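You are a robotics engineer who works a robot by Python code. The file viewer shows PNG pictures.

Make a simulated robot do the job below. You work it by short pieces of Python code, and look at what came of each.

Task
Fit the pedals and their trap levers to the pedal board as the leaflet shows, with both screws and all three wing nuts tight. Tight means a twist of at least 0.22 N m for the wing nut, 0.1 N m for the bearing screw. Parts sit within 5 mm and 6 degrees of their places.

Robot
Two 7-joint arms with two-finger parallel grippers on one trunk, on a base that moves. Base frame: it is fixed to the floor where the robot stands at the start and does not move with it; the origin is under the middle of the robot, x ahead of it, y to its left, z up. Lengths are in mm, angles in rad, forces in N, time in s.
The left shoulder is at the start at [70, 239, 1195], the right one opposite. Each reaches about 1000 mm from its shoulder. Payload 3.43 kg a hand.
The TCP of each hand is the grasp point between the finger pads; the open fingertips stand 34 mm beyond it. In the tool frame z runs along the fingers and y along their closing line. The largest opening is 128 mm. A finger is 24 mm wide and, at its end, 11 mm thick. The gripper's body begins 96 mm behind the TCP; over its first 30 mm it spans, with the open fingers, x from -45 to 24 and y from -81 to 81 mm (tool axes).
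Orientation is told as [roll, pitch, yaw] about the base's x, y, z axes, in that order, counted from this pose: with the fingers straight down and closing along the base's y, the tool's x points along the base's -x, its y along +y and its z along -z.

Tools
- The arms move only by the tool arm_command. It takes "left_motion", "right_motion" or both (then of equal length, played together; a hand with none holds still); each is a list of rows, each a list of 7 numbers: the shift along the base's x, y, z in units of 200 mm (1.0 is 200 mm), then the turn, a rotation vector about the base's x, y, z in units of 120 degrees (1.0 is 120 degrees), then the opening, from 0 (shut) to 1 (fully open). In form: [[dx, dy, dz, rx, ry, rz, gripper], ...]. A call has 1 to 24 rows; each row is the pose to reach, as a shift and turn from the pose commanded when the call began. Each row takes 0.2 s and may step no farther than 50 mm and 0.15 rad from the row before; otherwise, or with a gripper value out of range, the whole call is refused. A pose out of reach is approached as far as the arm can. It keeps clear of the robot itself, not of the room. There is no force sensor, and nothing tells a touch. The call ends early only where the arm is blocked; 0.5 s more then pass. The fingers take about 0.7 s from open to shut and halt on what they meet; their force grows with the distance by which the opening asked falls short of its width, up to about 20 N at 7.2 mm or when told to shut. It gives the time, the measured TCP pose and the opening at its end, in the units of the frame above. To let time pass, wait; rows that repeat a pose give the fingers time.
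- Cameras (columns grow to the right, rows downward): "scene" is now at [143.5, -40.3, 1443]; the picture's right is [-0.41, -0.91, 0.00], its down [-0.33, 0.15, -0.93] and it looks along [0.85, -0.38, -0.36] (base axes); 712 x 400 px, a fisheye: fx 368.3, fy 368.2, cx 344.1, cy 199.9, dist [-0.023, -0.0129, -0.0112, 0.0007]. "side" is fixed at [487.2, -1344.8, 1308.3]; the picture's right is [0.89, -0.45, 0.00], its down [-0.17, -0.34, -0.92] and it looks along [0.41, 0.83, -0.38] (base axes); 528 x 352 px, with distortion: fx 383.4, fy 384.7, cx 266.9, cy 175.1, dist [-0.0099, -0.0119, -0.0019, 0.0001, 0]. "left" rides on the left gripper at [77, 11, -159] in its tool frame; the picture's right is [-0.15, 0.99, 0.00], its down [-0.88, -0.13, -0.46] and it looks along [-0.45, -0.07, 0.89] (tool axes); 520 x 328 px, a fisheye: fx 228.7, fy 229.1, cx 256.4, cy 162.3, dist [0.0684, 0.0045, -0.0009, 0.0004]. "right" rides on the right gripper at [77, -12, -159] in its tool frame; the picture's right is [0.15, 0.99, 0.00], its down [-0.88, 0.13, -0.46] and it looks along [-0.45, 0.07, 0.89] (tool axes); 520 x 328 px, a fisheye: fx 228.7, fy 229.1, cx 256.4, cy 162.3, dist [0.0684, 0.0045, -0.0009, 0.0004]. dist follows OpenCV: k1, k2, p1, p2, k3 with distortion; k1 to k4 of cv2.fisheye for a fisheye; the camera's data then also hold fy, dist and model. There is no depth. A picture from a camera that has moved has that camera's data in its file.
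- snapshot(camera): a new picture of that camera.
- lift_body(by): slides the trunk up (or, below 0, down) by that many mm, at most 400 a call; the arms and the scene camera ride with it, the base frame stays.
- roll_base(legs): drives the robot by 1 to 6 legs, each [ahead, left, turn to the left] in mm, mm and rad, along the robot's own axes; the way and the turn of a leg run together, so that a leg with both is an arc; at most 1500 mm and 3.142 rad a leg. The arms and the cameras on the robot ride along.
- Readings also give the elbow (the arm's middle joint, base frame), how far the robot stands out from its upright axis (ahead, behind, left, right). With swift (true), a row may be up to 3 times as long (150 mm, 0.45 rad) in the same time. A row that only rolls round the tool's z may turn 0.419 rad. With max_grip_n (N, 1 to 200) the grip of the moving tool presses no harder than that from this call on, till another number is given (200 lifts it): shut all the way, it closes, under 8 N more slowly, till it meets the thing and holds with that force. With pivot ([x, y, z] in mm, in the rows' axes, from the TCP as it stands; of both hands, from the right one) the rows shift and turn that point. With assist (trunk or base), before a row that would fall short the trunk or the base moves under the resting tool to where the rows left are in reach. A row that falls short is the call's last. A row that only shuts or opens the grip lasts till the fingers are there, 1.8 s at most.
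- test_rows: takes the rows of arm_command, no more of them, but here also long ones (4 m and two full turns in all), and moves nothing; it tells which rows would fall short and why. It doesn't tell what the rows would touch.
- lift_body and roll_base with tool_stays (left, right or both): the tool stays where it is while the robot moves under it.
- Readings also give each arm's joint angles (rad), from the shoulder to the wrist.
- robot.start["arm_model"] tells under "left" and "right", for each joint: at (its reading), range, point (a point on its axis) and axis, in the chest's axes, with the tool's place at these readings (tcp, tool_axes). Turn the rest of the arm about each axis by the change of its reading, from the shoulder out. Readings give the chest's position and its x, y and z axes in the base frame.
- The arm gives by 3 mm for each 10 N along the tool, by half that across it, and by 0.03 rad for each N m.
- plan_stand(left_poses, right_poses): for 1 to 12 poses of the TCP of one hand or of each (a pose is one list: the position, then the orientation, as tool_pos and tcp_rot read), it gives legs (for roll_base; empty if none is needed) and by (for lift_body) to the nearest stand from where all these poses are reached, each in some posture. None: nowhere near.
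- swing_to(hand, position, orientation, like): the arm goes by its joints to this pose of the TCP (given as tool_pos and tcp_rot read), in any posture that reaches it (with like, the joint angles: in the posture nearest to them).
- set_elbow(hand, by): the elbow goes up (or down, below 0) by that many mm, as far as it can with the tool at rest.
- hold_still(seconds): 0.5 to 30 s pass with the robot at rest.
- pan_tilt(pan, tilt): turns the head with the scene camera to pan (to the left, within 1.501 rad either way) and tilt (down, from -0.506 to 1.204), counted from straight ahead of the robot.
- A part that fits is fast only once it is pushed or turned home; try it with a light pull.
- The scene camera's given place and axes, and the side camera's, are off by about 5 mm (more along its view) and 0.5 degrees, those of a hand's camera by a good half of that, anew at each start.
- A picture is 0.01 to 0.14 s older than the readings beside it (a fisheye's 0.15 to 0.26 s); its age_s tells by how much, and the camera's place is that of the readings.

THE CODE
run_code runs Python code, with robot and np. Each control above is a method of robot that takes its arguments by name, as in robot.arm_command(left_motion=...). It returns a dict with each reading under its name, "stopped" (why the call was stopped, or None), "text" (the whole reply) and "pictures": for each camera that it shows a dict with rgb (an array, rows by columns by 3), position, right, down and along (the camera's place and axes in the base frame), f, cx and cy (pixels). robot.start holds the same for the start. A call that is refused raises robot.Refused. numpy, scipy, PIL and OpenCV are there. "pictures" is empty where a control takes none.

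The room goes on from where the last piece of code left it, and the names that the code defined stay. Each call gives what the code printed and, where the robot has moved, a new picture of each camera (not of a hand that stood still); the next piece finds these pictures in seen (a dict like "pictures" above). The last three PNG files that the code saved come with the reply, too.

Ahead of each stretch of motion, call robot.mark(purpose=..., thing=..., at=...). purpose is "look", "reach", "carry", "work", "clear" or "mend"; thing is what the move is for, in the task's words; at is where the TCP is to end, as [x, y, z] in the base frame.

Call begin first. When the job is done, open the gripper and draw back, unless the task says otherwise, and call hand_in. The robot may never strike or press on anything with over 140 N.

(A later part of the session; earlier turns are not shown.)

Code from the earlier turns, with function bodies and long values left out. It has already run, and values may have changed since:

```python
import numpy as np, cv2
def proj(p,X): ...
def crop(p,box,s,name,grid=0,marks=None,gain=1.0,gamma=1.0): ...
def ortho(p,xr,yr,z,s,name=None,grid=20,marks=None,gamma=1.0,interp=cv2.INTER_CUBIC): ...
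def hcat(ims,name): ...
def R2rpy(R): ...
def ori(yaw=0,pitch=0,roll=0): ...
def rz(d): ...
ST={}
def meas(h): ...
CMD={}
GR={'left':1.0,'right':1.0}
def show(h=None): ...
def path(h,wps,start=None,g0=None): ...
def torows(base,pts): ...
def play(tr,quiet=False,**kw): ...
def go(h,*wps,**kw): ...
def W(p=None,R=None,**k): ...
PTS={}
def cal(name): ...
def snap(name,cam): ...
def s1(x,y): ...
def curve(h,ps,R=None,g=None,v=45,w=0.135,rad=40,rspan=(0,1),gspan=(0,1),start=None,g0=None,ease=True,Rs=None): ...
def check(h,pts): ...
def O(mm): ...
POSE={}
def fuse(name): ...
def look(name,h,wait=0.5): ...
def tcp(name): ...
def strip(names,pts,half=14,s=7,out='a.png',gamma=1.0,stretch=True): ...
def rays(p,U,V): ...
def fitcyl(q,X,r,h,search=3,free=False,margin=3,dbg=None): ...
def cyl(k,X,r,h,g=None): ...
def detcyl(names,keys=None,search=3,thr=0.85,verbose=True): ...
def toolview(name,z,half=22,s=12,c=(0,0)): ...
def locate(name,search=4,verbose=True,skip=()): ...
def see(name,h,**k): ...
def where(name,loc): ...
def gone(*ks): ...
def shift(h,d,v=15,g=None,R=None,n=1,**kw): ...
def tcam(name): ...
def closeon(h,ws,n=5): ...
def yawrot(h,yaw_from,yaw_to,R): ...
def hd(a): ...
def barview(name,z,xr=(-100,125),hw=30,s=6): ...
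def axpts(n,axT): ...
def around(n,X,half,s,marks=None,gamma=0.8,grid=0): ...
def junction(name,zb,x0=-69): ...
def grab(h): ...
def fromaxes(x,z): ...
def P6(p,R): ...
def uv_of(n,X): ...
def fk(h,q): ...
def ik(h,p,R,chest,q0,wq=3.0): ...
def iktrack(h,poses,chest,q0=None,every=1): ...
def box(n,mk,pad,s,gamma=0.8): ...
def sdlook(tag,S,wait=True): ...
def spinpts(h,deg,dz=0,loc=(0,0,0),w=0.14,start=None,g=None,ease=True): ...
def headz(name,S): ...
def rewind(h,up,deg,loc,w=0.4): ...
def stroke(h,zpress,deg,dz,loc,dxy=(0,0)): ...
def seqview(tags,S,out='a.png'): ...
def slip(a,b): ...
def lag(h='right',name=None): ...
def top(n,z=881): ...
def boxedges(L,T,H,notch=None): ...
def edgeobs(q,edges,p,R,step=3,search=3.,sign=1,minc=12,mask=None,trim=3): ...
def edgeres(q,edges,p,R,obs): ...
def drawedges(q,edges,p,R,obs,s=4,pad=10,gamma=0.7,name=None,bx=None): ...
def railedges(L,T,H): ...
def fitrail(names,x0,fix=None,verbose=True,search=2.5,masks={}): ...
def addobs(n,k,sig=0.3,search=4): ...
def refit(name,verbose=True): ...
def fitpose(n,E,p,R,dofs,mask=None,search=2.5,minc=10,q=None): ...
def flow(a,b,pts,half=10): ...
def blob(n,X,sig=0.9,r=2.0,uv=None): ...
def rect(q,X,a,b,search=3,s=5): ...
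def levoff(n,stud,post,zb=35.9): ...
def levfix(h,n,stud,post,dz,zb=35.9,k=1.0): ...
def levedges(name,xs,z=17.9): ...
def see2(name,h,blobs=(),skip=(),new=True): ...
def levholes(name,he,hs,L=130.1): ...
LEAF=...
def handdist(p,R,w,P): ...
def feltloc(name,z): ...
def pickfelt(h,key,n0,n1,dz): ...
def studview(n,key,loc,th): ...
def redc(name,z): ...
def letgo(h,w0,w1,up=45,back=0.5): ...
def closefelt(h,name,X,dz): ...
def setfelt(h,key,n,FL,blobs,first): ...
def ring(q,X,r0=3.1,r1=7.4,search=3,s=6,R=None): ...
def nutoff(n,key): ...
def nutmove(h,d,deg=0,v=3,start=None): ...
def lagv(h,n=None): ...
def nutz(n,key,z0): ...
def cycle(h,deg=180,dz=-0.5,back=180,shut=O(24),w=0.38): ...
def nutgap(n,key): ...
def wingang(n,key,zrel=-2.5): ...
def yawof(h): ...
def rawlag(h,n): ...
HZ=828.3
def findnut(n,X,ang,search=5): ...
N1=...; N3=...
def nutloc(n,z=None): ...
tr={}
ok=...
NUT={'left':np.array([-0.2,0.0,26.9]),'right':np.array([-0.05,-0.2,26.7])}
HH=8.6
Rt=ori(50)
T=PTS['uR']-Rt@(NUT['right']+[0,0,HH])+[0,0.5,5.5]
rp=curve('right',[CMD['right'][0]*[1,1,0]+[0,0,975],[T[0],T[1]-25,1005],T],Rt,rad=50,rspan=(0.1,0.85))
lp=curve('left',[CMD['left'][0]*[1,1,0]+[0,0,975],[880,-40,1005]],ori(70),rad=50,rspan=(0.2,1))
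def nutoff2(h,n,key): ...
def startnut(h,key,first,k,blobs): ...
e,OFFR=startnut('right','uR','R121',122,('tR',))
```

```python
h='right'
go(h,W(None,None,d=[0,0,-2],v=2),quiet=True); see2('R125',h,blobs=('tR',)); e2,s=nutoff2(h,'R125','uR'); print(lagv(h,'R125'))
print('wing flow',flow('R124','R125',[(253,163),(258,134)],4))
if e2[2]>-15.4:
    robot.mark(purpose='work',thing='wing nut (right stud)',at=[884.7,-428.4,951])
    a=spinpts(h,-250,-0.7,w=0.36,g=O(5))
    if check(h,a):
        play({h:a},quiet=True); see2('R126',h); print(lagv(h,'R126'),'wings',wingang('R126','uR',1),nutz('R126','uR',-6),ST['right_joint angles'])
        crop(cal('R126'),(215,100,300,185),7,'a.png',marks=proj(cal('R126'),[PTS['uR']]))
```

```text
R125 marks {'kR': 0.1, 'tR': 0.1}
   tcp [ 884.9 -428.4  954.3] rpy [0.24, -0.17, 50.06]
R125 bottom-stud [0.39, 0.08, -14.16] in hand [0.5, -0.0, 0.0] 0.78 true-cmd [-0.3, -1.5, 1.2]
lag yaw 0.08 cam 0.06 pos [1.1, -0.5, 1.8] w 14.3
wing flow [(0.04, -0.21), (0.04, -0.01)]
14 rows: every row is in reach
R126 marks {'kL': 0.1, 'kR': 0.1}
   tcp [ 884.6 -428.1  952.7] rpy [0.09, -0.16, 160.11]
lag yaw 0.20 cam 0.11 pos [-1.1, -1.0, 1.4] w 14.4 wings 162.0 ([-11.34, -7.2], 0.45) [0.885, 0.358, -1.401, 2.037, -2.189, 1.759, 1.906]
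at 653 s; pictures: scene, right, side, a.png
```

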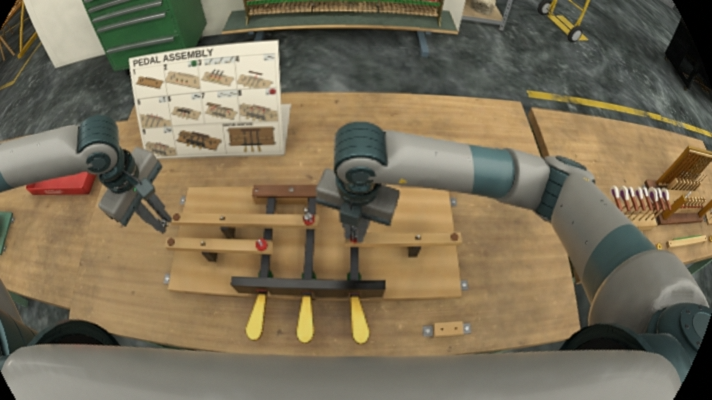

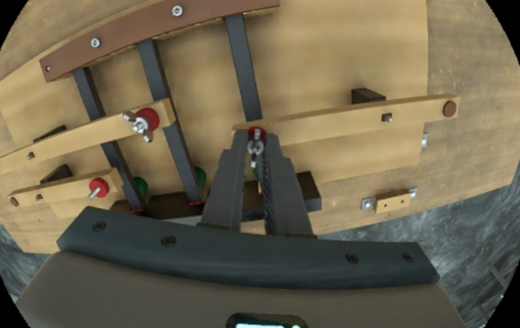

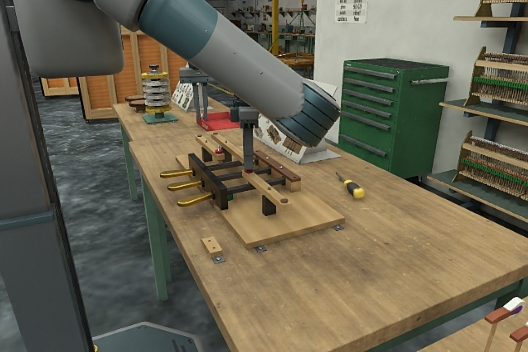

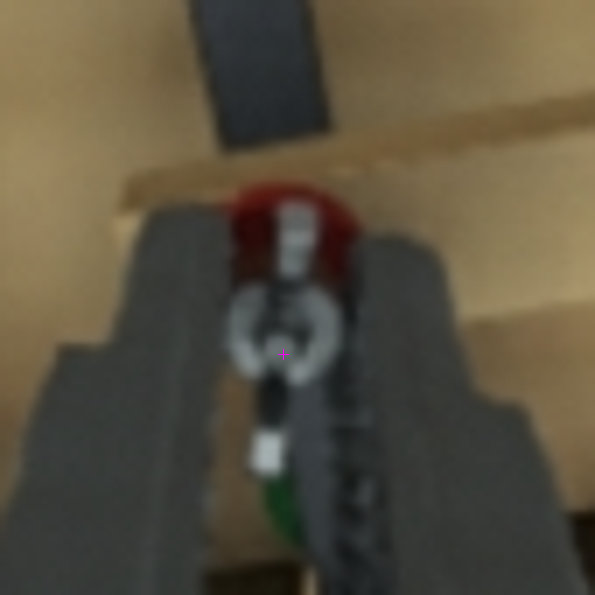

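```python
def rel(h,n,key,z):
    a=wingang(n,key,z); y=np.degrees(R2rpy(tcp(n)[1]))[2]; return round((a-y+90)%180-90,1)
def status(h,n,key,z,blobs=()):
    look(n,h); locate(n,verbose=False); r=rel(h,n,key,z); lg=rawlag(h,n)
    print(n,'yaw',yawof(h),'lag',lg,'/',lag(h),'wings rel',r,'w',ST[h+'_grip_width'],'tcp-stud',(tcp(n)[0]-PTS[key]).round(1).tolist(),'true-cmd',(tcp(n)[0]-CMD[h][0]).round(1).tolist(),'hub',nutz(n,key,z-7.0)); return lg,r
h='right'; names=[]; k=127; dfix=np.array([0,0,954.2-CMD[h][0][2]]); print(dfix)
for i in range(4):
    a=cycle(h,shut=O(5),w=0.36); a=[(p+dfix,R,g) for p,R,g in a]; 
    if i==0: a=[(CMD[h][0]+dfix*0.6,CMD[h][1],GR[h])]+a
    dfix=np.zeros(3); play({h:a},quiet=True); n='R%d'%k; k+=1; names.append(n)
    lg,r=status(h,n,'uR',-0.5*i)
    if abs(r)>10 or lg>0.5: break
hcat([crop(cal(n),(228,115,288,175),5.4,None) for n in names],'a.png')
```

```text
[0.  0.  1.8]
R127 yaw 160.0 lag -0.21 / -0.14 wings rel 3.2 w 14.4 tcp-stud [0.1, -0.7, 20.2] true-cmd [-0.4, -2.2, -0.3] hub ([-9.85, -5.94], 0.55)
R128 yaw 160.0 lag -0.15 / -0.09 wings rel 21.1 w 13.5 tcp-stud [0.5, -0.3, 19.6] true-cmd [-0.0, -1.8, -0.4] hub ([-10.46, -6.57], 0.61)
at 667 s; pictures: scene, side, a.png
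```

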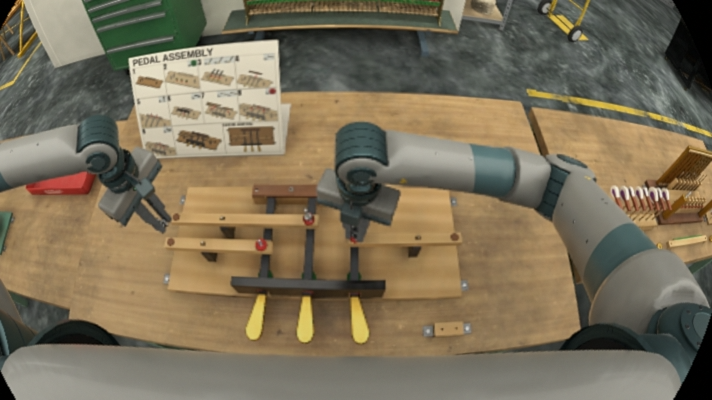

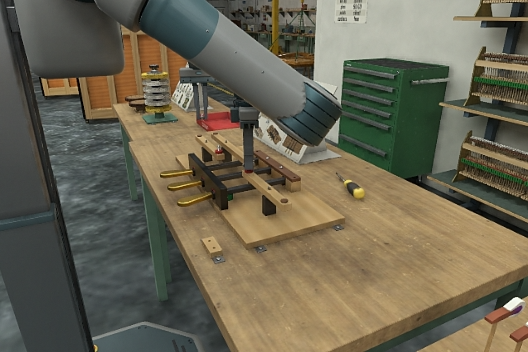

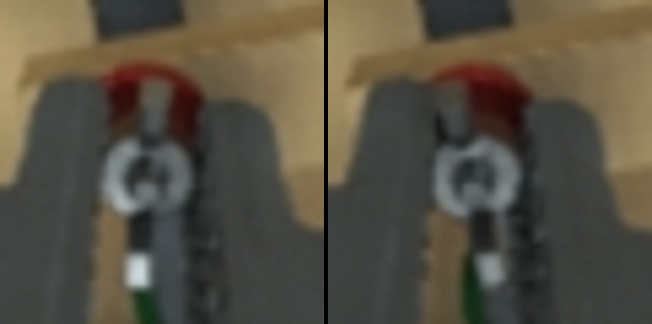

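```python
h='right'; names=[]; TOT=250+360-21
for i in range(3):
    play({h:cycle(h,shut=O(5),w=0.36)},quiet=True); n='R%d'%k; k+=1; names.append(n); TOT+=180
    lg,r=status(h,n,'uR',-1-0.5*i)
    if lg>0.2 or ST['right_grip_width']>15: break
print(TOT); hcat([crop(cal(n),(228,115,288,175),5.4,None) for n in names],'a.png')
```

```text
R129 yaw 160.0 lag -0.14 / -0.09 wings rel 21.1 w 13.5 tcp-stud [0.2, -0.1, 19.2] true-cmd [-0.3, -1.6, -0.3] hub ([-11.06, -6.87], 0.57)
R130 yaw 160.0 lag -0.13 / -0.09 wings rel 21.6 w 13.5 tcp-stud [0.4, -0.3, 18.8] true-cmd [-0.1, -1.8, -0.2] hub ([-10.78, -6.83], 0.57)
R131 yaw 160.0 lag 0.03 / 0.08 wings rel 21.0 w 13.5 tcp-stud [0.4, -0.1, 18.2] true-cmd [-0.1, -1.6, -0.3] hub ([-8.35, -8.55], 0.55)
1129
at 686 s; pictures: scene, side, a.png
```

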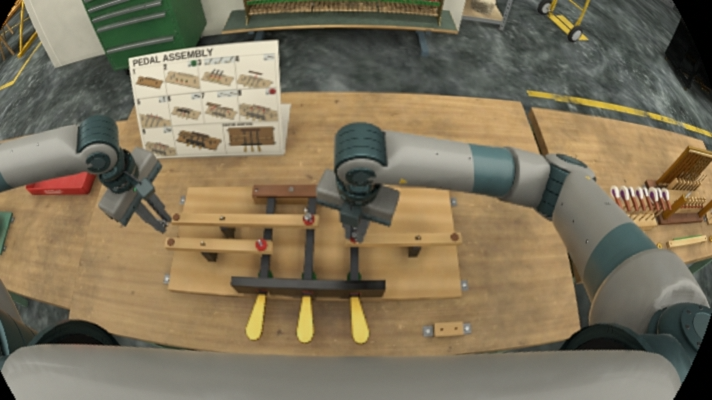

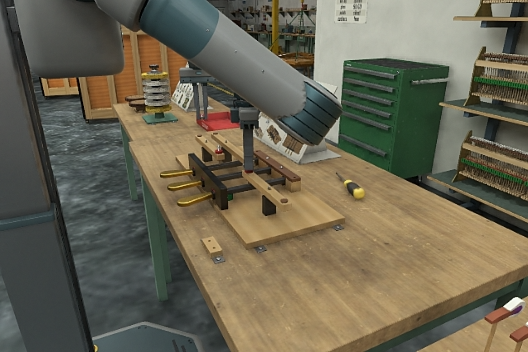

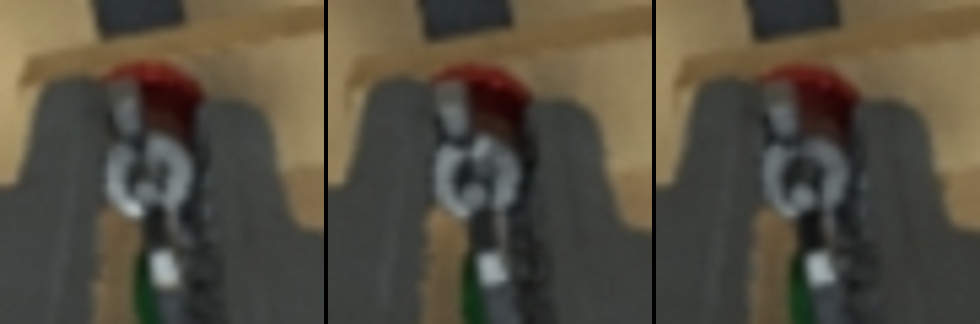

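```python
def finish(h,key,k,first=50,yaw_end=-235):
    P=h[0].upper(); names=[]; turned=0
    play({h:cycle(h,deg=first,dz=-0.15,shut=0,w=0.2)},quiet=True); turned+=first
    while True:
        n=P+str(k); k+=1; names.append(n); lg,r=status(h,n,key,-2.5)
        y=yawof(h); y=y-360 if y>80 else y
        if lg>0.75 or ST[h+'_grip_width']>15: done=True; break
        step=18 if lg>0.22 else 35
        if y-step<yaw_end: done=False; break
        play({h:spinpts(h,-step,-step/360,w=0.11)},quiet=True); turned+=step
    hcat([crop(cal(n),(228,115,288,175),min(5,21/len(names)),None) for n in names],'a.png'); return done,k,turned
done,k,t=finish('right','uR',k); TOT+=t; print(done,TOT)
```

```text
R132 yaw -70.0 lag -0.27 / -0.19 wings rel 21.3 w 13.5 tcp-stud [0.3, 0.1, 18.1] true-cmd [-0.2, -1.4, -0.2] hub ([-10.45, -9.51], 0.46)
R133 yaw -105.0 lag -0.28 / -0.25 wings rel 21.3 w 13.5 tcp-stud [0.4, 0.2, 17.9] true-cmd [-0.1, -1.3, -0.3] hub ([-11.41, -7.22], 0.49)
R134 yaw -140.0 lag -0.07 / -0.03 wings rel 21.6 w 13.5 tcp-stud [0.6, 0.1, 17.4] true-cmd [0.0, -1.5, -0.8] hub ([-9.83, -10.56], 0.44)
R135 no landmarks
R135 yaw -175.0 lag 0.25 / 0.31 wings rel 21.2 w 13.5 tcp-stud [0.4, 0.3, 18.3] true-cmd [-0.1, -1.2, 0.3] hub ([-13.01, -8.96], 0.23)
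R136 yaw 167.0 lag -0.04 / 0.07 wings rel 21.6 w 13.5 tcp-stud [0.5, -0.5, 17.5] true-cmd [0.0, -2.0, -0.5] hub ([-11.77, -8.28], 0.51)
R137 yaw 132.0 lag -0.06 / -0.05 wings rel 21.1 w 13.5 tcp-stud [0.5, -0.1, 17.5] true-cmd [-0.0, -1.6, -0.4] hub ([-8.93, -9.42], 0.58)
False 1337
at 702 s; pictures: scene, right, side, a.png
```

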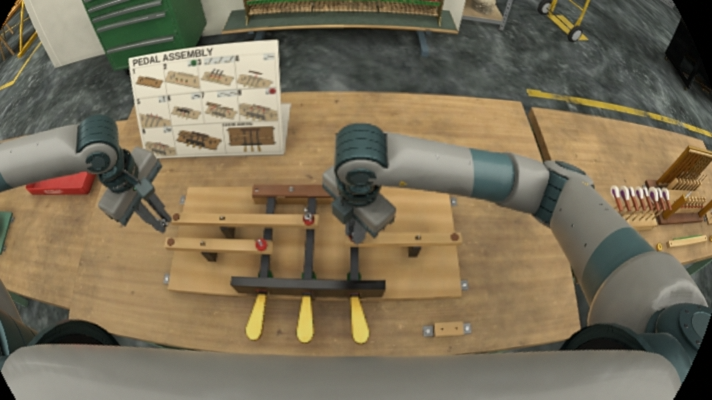

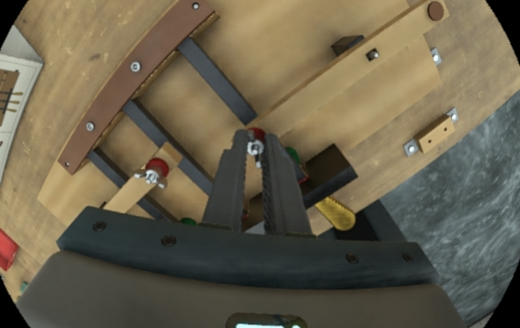

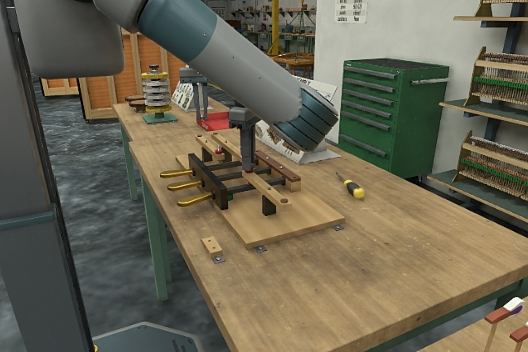

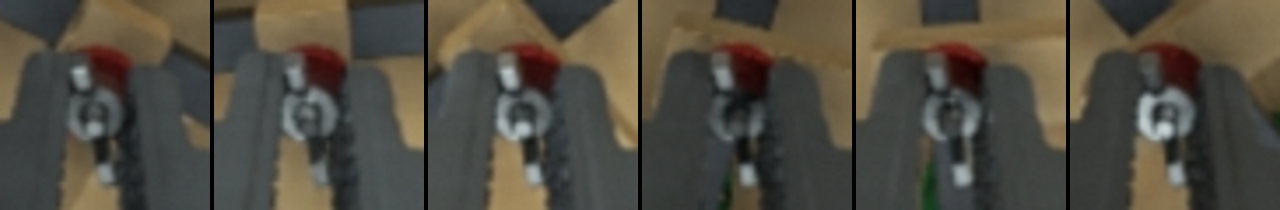

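```python
def finish(h,key,k,first=50,yaw_end=-235,big=35):
    P=h[0].upper(); names=[]; turned=0
    play({h:cycle(h,deg=first,dz=0,shut=0,w=0.2)},quiet=True); turned+=first
    while True:
        n=P+str(k); k+=1; names.append(n); lg,r=status(h,n,key,-2.5)
        y=yawof(h); y=y-360 if y>80 else y
        if lg>0.75 or ST[h+'_grip_width']>15: done=True; break
        step=20 if lg>0.2 else big
        if y-step<yaw_end: done=False; break
        play({h:spinpts(h,-step,0,w=0.11)},quiet=True); turned+=step
    hcat([crop(cal(n),(228,115,288,175),min(5,21/len(names)),None) for n in names],'a.png'); return done,k,turned
done,k,t=finish('right','uR',k,first=45,yaw_end=-245); TOT+=t; print(done,TOT)
```

```text
R138 yaw -93.0 lag -0.22 / -0.22 wings rel 21.7 w 13.5 tcp-stud [-0.2, 0.1, 18.3] true-cmd [-0.7, -1.4, 0.4] hub ([-9.02, -6.74], 0.32)
R139 yaw -128.0 lag 0.11 / 0.17 wings rel 21.4 w 13.5 tcp-stud [0.5, 0.3, 17.5] true-cmd [-0.0, -1.2, -0.4] hub ([-9.45, -8.63], 0.36)
R140 no landmarks
R140 yaw -163.0 lag 0.16 / 0.22 wings rel 21.3 w 13.5 tcp-stud [0.4, 0.3, 17.4] true-cmd [-0.1, -1.2, -0.5] hub ([-12.23, -10.66], 0.27)
R141 yaw 162.0 lag 0.15 / 0.26 wings rel 21.9 w 13.6 tcp-stud [0.3, -0.6, 17.3] true-cmd [-0.2, -2.1, -0.6] hub ([-9.06, -8.66], 0.49)
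R142 yaw 127.0 lag 0.15 / 0.2 wings rel 22.8 w 13.2 tcp-stud [0.0, -0.6, 17.6] true-cmd [-0.5, -2.1, -0.3] hub ([-9.14, -8.42], 0.49)
False 1522
at 716 s; pictures: scene, right, side, a.png
```

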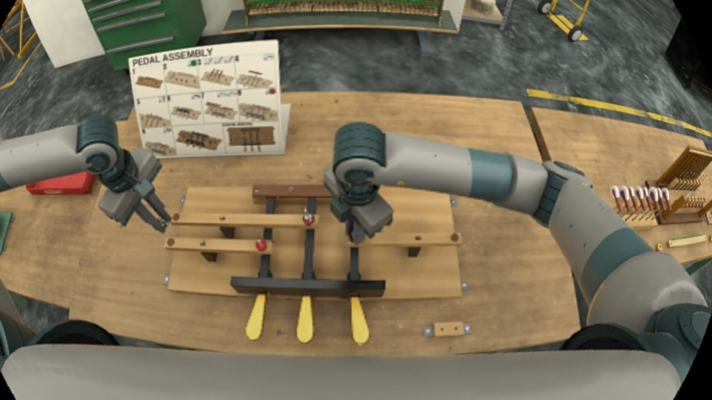

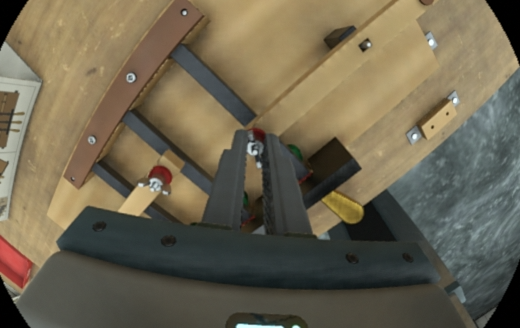

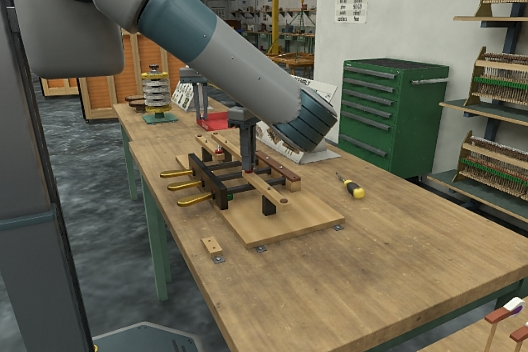

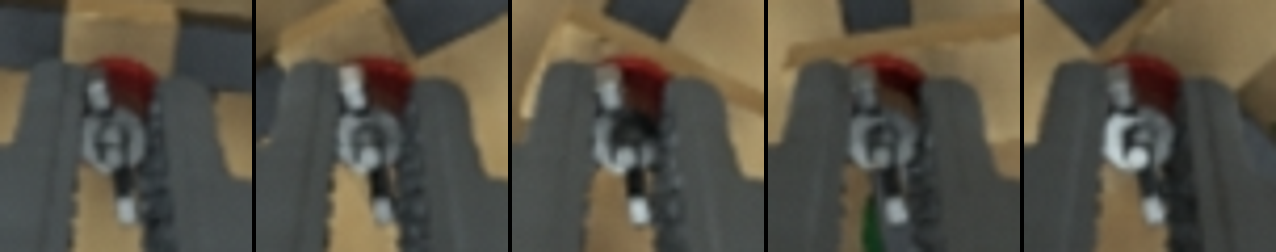

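```python
done,k,t=finish('right','uR',k,first=25,yaw_end=-245,big=22); TOT+=t; print(done,TOT)
```

```text
R143 yaw -78.0 lag 0.34 / 0.42 wings rel 23.7 w 13.2 tcp-stud [0.1, 0.4, 17.9] true-cmd [-0.4, -1.1, -0.0] hub ([-11.01, -11.1], 0.42)
R144 yaw -98.0 lag 0.32 / 0.31 wings rel 23.7 w 13.3 tcp-stud [0.1, 0.4, 18.4] true-cmd [-0.4, -1.2, 0.4] hub ([-12.12, -7.92], 0.37)
R145 yaw -118.0 lag 1.32 / 1.35 wings rel 30.2 w 17.1 tcp-stud [0.1, 0.5, 17.5] true-cmd [-0.4, -1.0, -0.4] hub ([-9.24, -9.86], 0.55)
True 1587
at 724 s; pictures: scene, right, side, a.png
```

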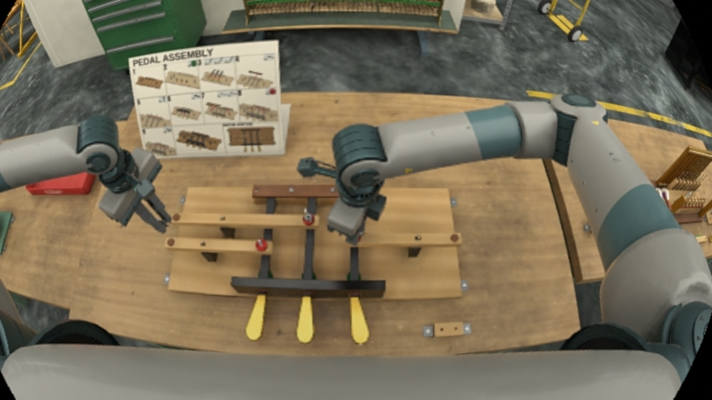

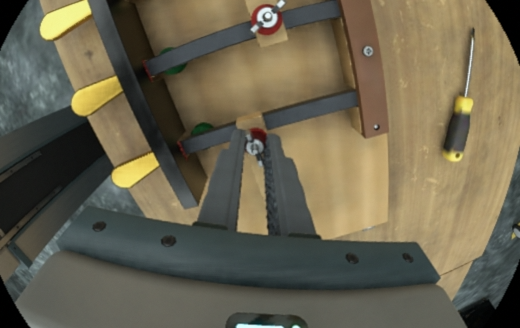

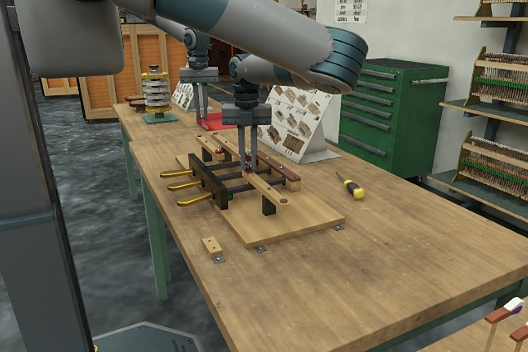

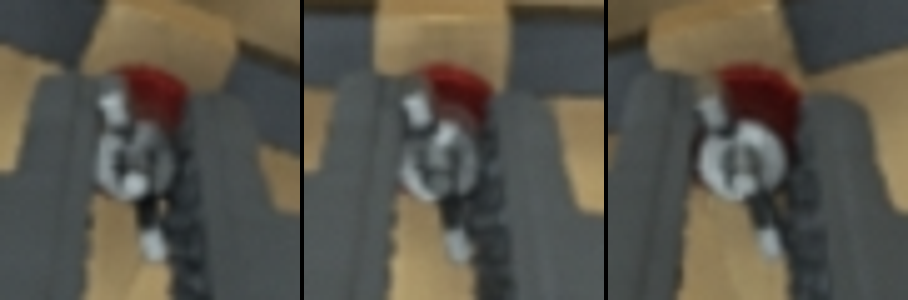

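```python
h='right'
robot.mark(purpose='clear',thing='wing nut (right stud)',at=[900,-720,1070])
p,R=CMD[h]; R1=rz(1.0)@R
play({h:[(p,R1,O(22)),(p,R1,O(42)),(p+[0,0,15],R1,O(42)),(p+[0,0,40],R1,O(42))]},quiet=True)
rp=curve('right',[p+[0,0,70],[900,-720,1070]],ori(-90),O(60),rad=30)
NUT['left']=np.array([-0.3,0.05,26.9])
Rt=ori(70); T=PTS['uL']-Rt@(NUT['left']+[0,0,HH])+[0,-1.5,5.0]
lp=[(CMD['left'][0],CMD['left'][1],GR['left'])]*2+curve('left',[[T[0],T[1]+25,1003],T],Rt,rad=30)
n=max(len(rp),len(lp)); RP=rp+[rp[-1]]*(n-len(rp)); LP=lp+[lp[-1]]*(n-len(lp))
t=robot.test_rows(left_motion=torows(CMD['left'],LP),right_motion=torows(CMD['right'],RP))['text']; print(n,t)
if 'every row is in reach' in t:
    robot.mark(purpose='carry',thing='wing nut (left stud)',at=[865.6,-237.7,955])
    play({'right':RP,'left':LP}); see2('L126','left'); nutoff2('left','L126','uL')
    q=cal('L126'); hcat([crop(q,(60,0,420,240),2.8,None,marks=proj(q,[PTS[k] for k in('uL','uM','uR','kL','kR','tL1','tL2')])),toolview('L126',26.9,s=7,half=24)],'a.png')
```

```text
9 every row is in reach
right pos [ 899.8 -720.3 1071.7] rpy [  0.    0.1 -89.8] w 59.7 q [1.43, 1.13, -1.7, 2.29, -1.79, 1.41, -0.39] elb [  738.3 -1012.4  1370. ]
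   meas-cmd [-0.2 -0.3  1.7] deg [0.11, 0.0, 0.16]
left pos [ 865.7 -238.8  972.4] rpy [-0.1 -0.2 69.8] w 14.5 q [1.34, 0.69, -1.94, 2.28, 1.08, -1.31, 2.91] elb [ 870.1   84.9 1308.9]
   meas-cmd [ 0.1  0.7 -1.3] deg [0.12, -0.17, -0.21]
L126 marks {'kL': 0.1, 'kR': 0.1}
   tcp [ 865.5 -237.3  973.1] rpy [-0.14, -0.17, 69.9]
L126 bottom-stud [0.06, 0.8, 4.39] in hand [0.1, 0.2, 0.0] 0.74 true-cmd [-0.1, 2.2, -0.6]
at 730 s; pictures: scene, right, left, side, a.png
```

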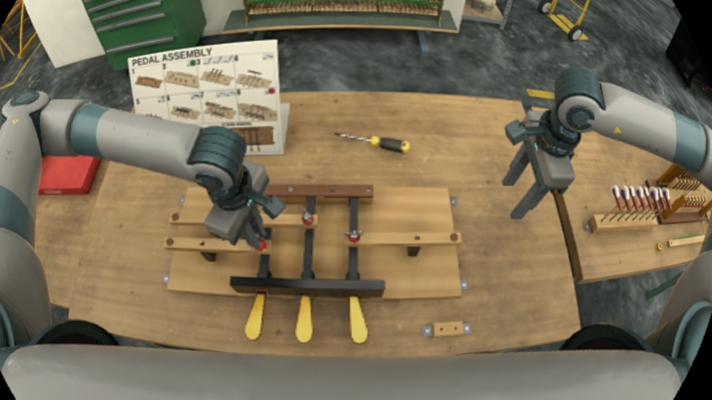

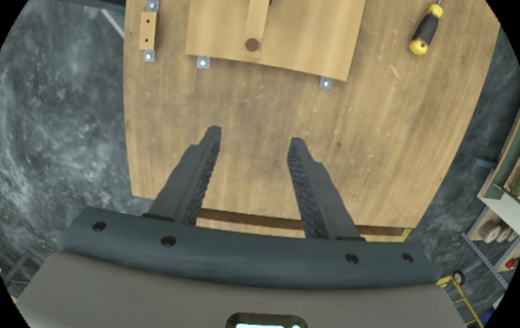

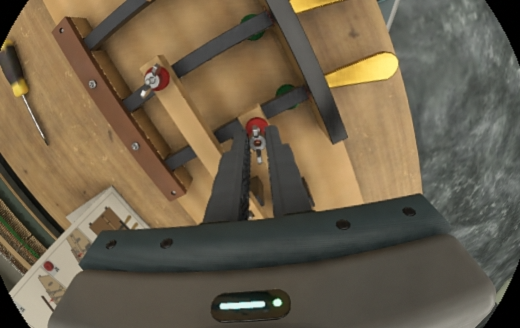

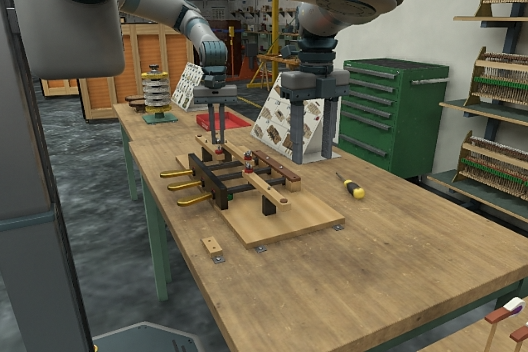

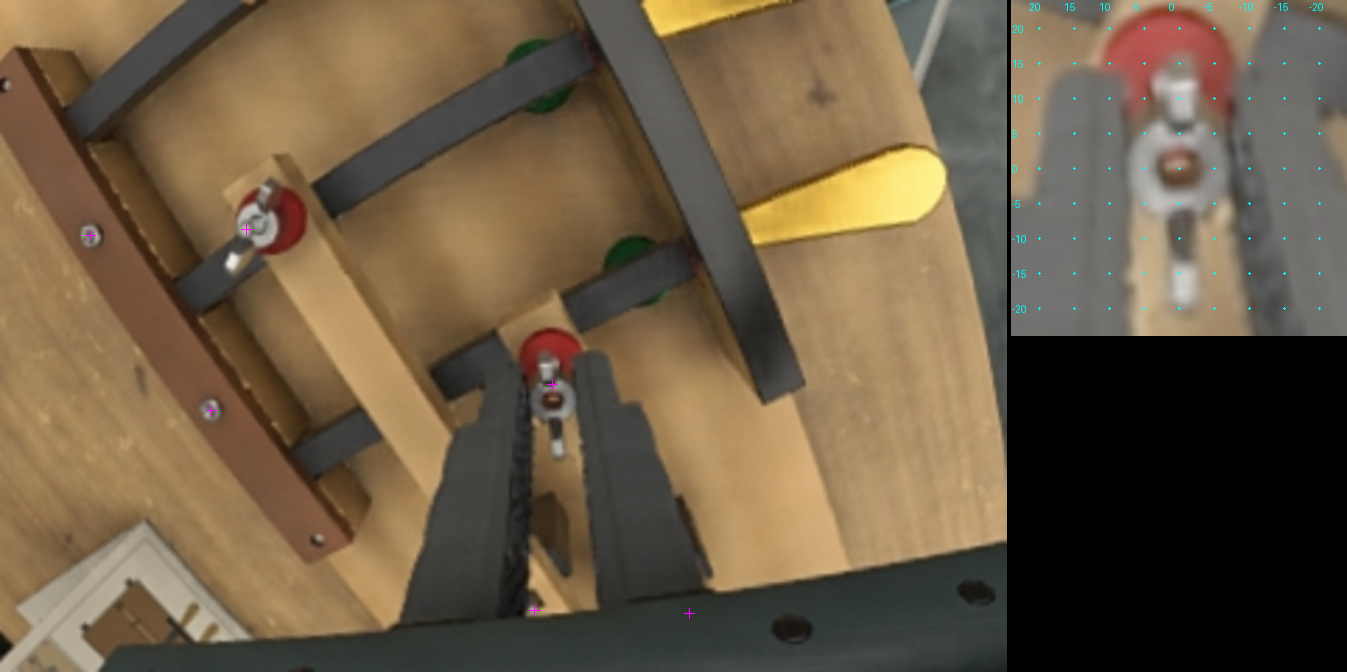

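```python
h='left'; NUT['left']=np.array([-0.25,0.1,26.9])
e,OFFL=startnut('left','uL','L126',127,()); print(OFFL)
if e[2]<-12:
    go(h,W(None,None,d=[0,0,-1.8],v=2),quiet=True); see2('L130',h); e2,s=nutoff2(h,'L130','uL'); print(lagv(h,'L130'))
```

```text
L126 marks {'kL': 0.1, 'kR': 0.1}
   tcp [ 865.5 -237.3  973.1] rpy [-0.13, -0.17, 69.9]
L126 bottom-stud [-0.05, 0.77, 4.38] in hand [0.1, 0.1, 0.0] 0.74 true-cmd [-0.1, 2.2, -0.6]
L127 marks {'kL': 0.1}
   tcp [ 865.5 -237.7  971.7] rpy [-0.07, -0.12, 69.86]
L127 bottom-stud [-0.01, 0.32, 2.99] in hand [0.1, -0.0, 0.0] 0.78 true-cmd [-0.0, 2.4, 0.4]
L128 marks {'kR': 0.1}
   tcp [ 864.9 -238.7  963.7] rpy [-0.2, -0.13, 69.9]
L128 bottom-stud [-0.55, -0.63, -4.95] in hand [-0.3, 0.0, 0.0] 0.72 true-cmd [-0.7, 1.7, -0.1]
L129 marks {'kR': 0.1}
   tcp [ 865.1 -238.5  954. ] rpy [-0.19, -0.13, 69.85]
L129 bottom-stud [-0.41, -0.51, -14.73] in hand [0.2, -0.0, 0.0] 0.74 true-cmd [-0.5, 1.8, -0.5]
[-0.3  2.1 -0.1]
L130 no landmarks
L130 bottom-stud [-0.74, -0.72, -14.27] in hand [-0.1, 0.2, 0.0] 0.69 true-cmd [-0.9, 1.7, 1.7]
lag yaw -0.16 cam -0.08 pos [-0.6, 1.7, 2.0] w 14.5
at 735 s; pictures: scene, left, side, a.png
```

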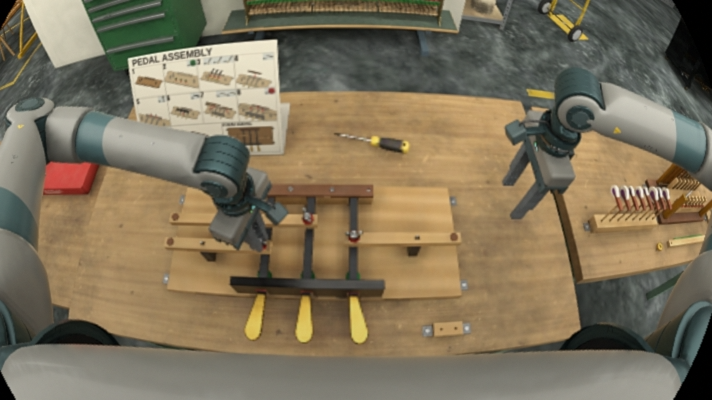

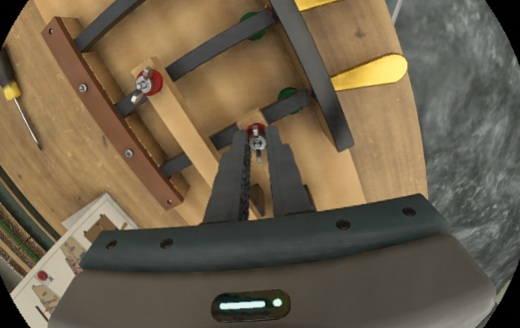

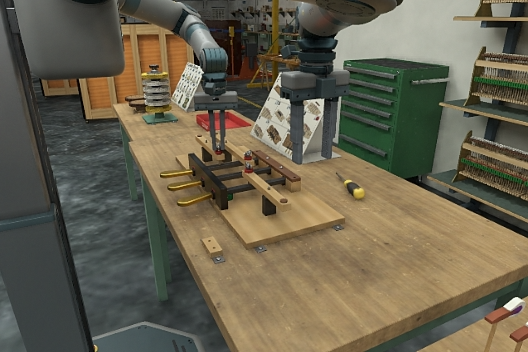

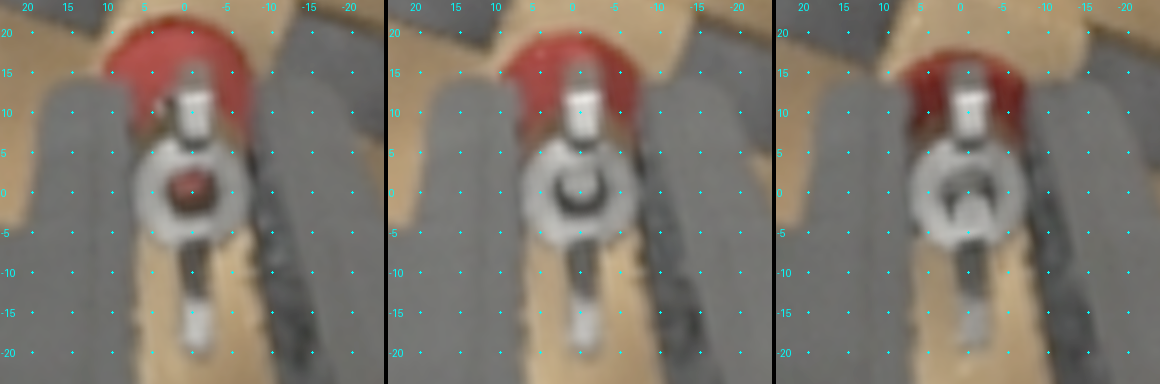

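```python
h='left'
robot.mark(purpose='work',thing='wing nut (left stud)',at=[865.6,-237.7,951])
a=spinpts(h,-260,-0.7,w=0.36,g=O(5)); names=[]; k=131; TOT=260
if check(h,a):
    play({h:a},quiet=True); n='L%d'%k; k+=1; names.append(n); lg,r=status(h,n,'uL',1.0)
    off=tcp(n)[0]-PTS['uL']; dfix=np.array([0,0,954.0-CMD[h][0][2]]); print(dfix)
    for i in range(7):
        a=[(p+dfix,R,g) for p,R,g in cycle(h,dz=-0.45,shut=O(5),w=0.36)]
        if i==0: a=[(CMD[h][0]+dfix*0.6,CMD[h][1],GR[h])]+a
        dfix=np.zeros(3); play({h:a},quiet=True); n='L%d'%k; k+=1; names.append(n); TOT+=180
        lg,r=status(h,n,'uL',0.5-0.45*i)
        if lg>0.45 or ST['left_grip_width']>15.2 or abs(r)>26: break
    print(TOT-r); hcat([crop(cal(n),(228,115,288,175),2.8,None) for n in names],'a.png')
```

```text
14 rows: every row is in reach
L131 no landmarks
L131 yaw 170.0 lag -0.08 / -0.12 wings rel -0.9 w 13.8 tcp-stud [-0.3, -1.7, 20.5] true-cmd [-0.3, 0.9, 1.7] hub ([-9.68, -9.27], 0.36)
[0. 0. 2.]
L132 no landmarks
L132 yaw 170.0 lag -0.07 / -0.12 wings rel -0.4 w 13.8 tcp-stud [-0.1, -1.8, 20.7] true-cmd [-0.1, 0.8, 0.4] hub ([-10.19, -10.57], 0.4)
L133 no landmarks
L133 yaw 170.0 lag 0.16 / 0.11 wings rel -1.2 w 13.8 tcp-stud [0.2, -2.1, 19.9] true-cmd [0.2, 0.5, -0.0] hub ([-10.42, -12.24], 0.42)
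L134 no landmarks
L134 yaw 170.0 lag 0.19 / 0.11 wings rel 19.3 w 13.5 tcp-stud [-0.2, -1.6, 19.7] true-cmd [-0.2, 1.0, 0.2] hub ([-8.65, -11.21], 0.35)
L135 no landmarks
L135 yaw 170.0 lag -0.43 / -0.52 wings rel 22.4 w 13.5 tcp-stud [0.5, -1.9, 18.9] true-cmd [0.5, 0.7, -0.1] hub ([-9.4, -10.23], 0.46)
L136 no landmarks
L136 yaw 170.0 lag -0.14 / -0.29 wings rel 23.1 w 13.5 tcp-stud [0.8, -1.9, 18.3] true-cmd [0.9, 0.7, -0.2] hub ([-8.86, -10.87], 0.52)
L137 no landmarks
L137 yaw 170.0 lag -0.08 / -0.18 wings rel 22.1 w 13.5 tcp-stud [0.6, -1.9, 18.0] true-cmd [0.6, 0.7, -0.1] hub ([-10.28, -11.39], 0.44)
L138 no landmarks
L138 yaw 170.0 lag 0.26 / 0.17 wings rel 24.2 w 13.7 tcp-stud [-0.0, -2.1, 17.7] true-cmd [0.0, 0.6, 0.0] hub ([-10.34, -9.96], 0.47)
1495.8
at 784 s; pictures: scene, left, side, a.png
```

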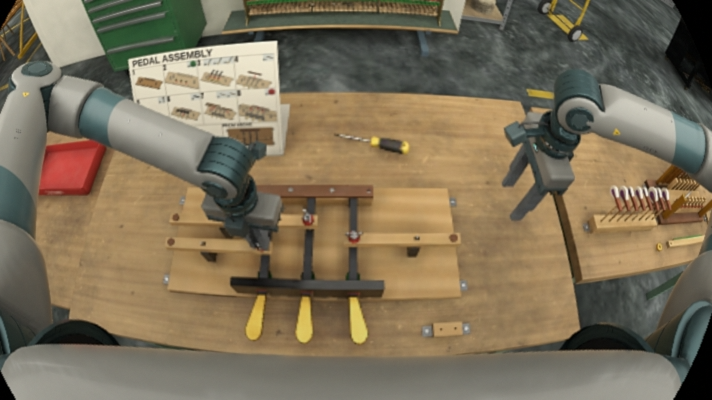

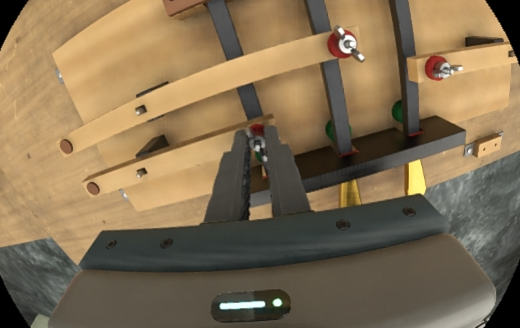

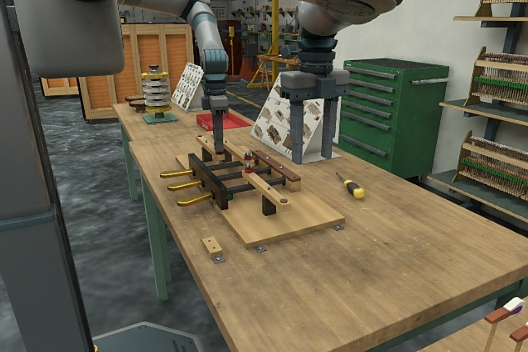

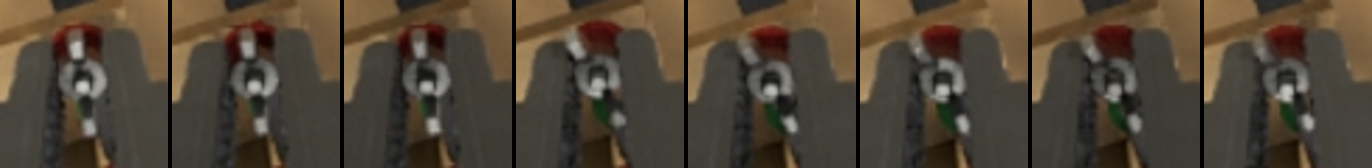

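```python
h='left'; names=[]
play({h:cycle(h,deg=62,dz=0,shut=0,w=0.2)},quiet=True); TOT+=62
for i in range(8):
    n='L%d'%k; k+=1; names.append(n); lg,r=status(h,n,'uL',-2.5)
    if lg>0.8 or ST['left_grip_width']>15 or i==7: break
    play({h:spinpts(h,-14,0,w=0.09)},quiet=True); TOT+=14
print(TOT-r); hcat([crop(cal(n),(228,115,288,175),5,None) for n in names],'a.png')
```

```text
L139 yaw -72.0 lag 0.37 / 0.38 wings rel 24.1 w 13.7 tcp-stud [-0.0, -1.1, 17.6] true-cmd [0.0, 1.5, -0.1] hub ([-11.42, -8.42], 0.44)
L140 no landmarks
L140 yaw -86.0 lag 0.39 / 0.34 wings rel 24.6 w 13.8 tcp-stud [0.3, -1.6, 17.5] true-cmd [0.4, 1.0, -0.1] hub ([-12.1, -8.3], 0.35)
L141 yaw -100.0 lag 1.28 / 1.28 wings rel 32.2 w 18.0 tcp-stud [0.6, -1.6, 17.2] true-cmd [0.7, 1.0, -0.4] hub ([-9.75, -7.45], 0.45)
1577.8
at 793 s; pictures: scene, left, side, a.png
```

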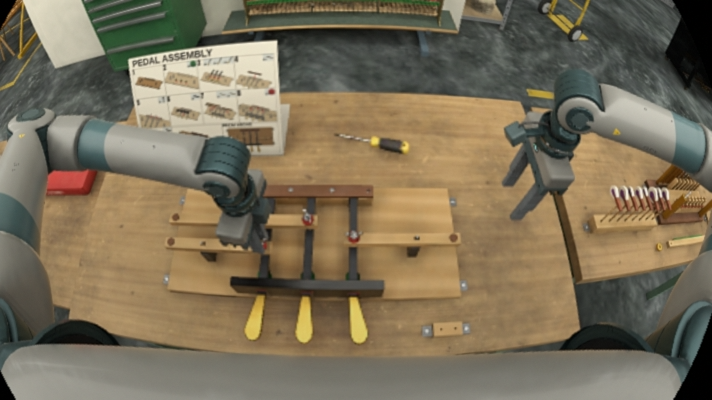

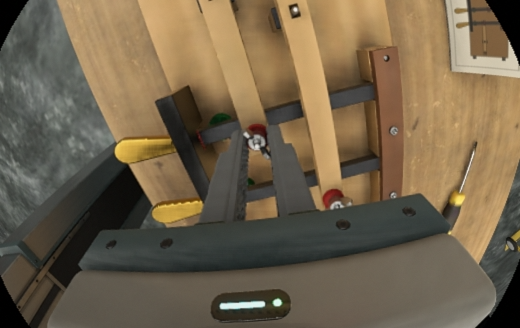

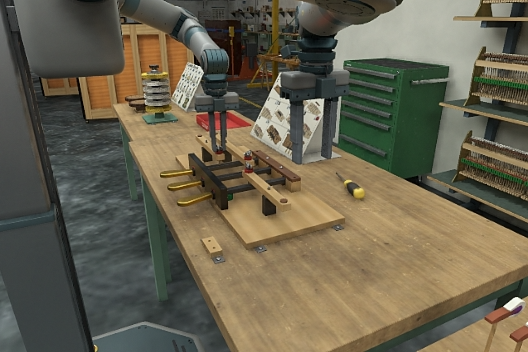

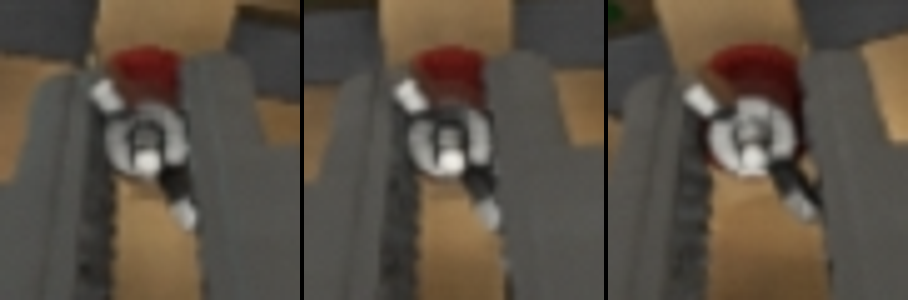

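```python
h='left'
robot.mark(purpose='clear',thing='wing nut (left stud)',at=[900,20,1075])
p,R=CMD[h]; R1=rz(1.0)@R
play({h:[(p,R1,O(22)),(p,R1,O(42)),(p+[0,0,15],R1,O(42)),(p+[0,0,40],R1,O(42))]},quiet=True); snap('L142','left')
lp=curve('left',[p+[0,0,75],[900,20,1075]],ori(-90),1.0,rad=30,gspan=(0.3,1))
rp=[(CMD['right'][0],CMD['right'][1],GR['right']+(1-GR['right'])*(i+1)/len(lp)) for i in range(len(lp))]
if check('left',lp):
    play({'left':lp,'right':rp})
    see2('L143','left'); snap('R146','right'); locate('R146'); snap('S25','scene'); locate('S25'); snap('D78','side'); locate('D78')
    crop(cal('S25'),(130,120,500,350),3.8,'a.png'); crop(cal('D78'),(150,120,380,260),6,'b.png',gamma=0.8)
    ortho(cal('S25'),(670,1060),(-690,20),907,2,'c.png',grid=0)
```

```text
9 rows: every row is in reach
left pos [ 899.7   20.3 1075.7] rpy [  0.1  -0.1 -90.2] w 128.1 q [1.49, 1.35, -1.76, 2.18, 1.4, -1.36, -0.72] elb [ 656.2  248.7 1390.1]
   meas-cmd [-0.3  0.3  0.7] deg [-0.11, -0.06, -0.18]
right pos [ 899.2 -722.5 1070.3] rpy [ -0.2   0.1 -90. ] w 128.0 q [1.42, 1.13, -1.7, 2.28, -1.8, 1.41, -0.39] elb [  740.7 -1014.3  1366.6]
   meas-cmd [-0.8 -2.5  0.3] deg [0.11, 0.17, -0.01]
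L143 no landmarks
R146 no landmarks
S25 marks {'knot': 0.2, 'kL': 0.4, 'kR': 0.1}
D78 no landmarks
at 798 s; pictures: scene, right, left, side, a.png, b.png, c.png
```

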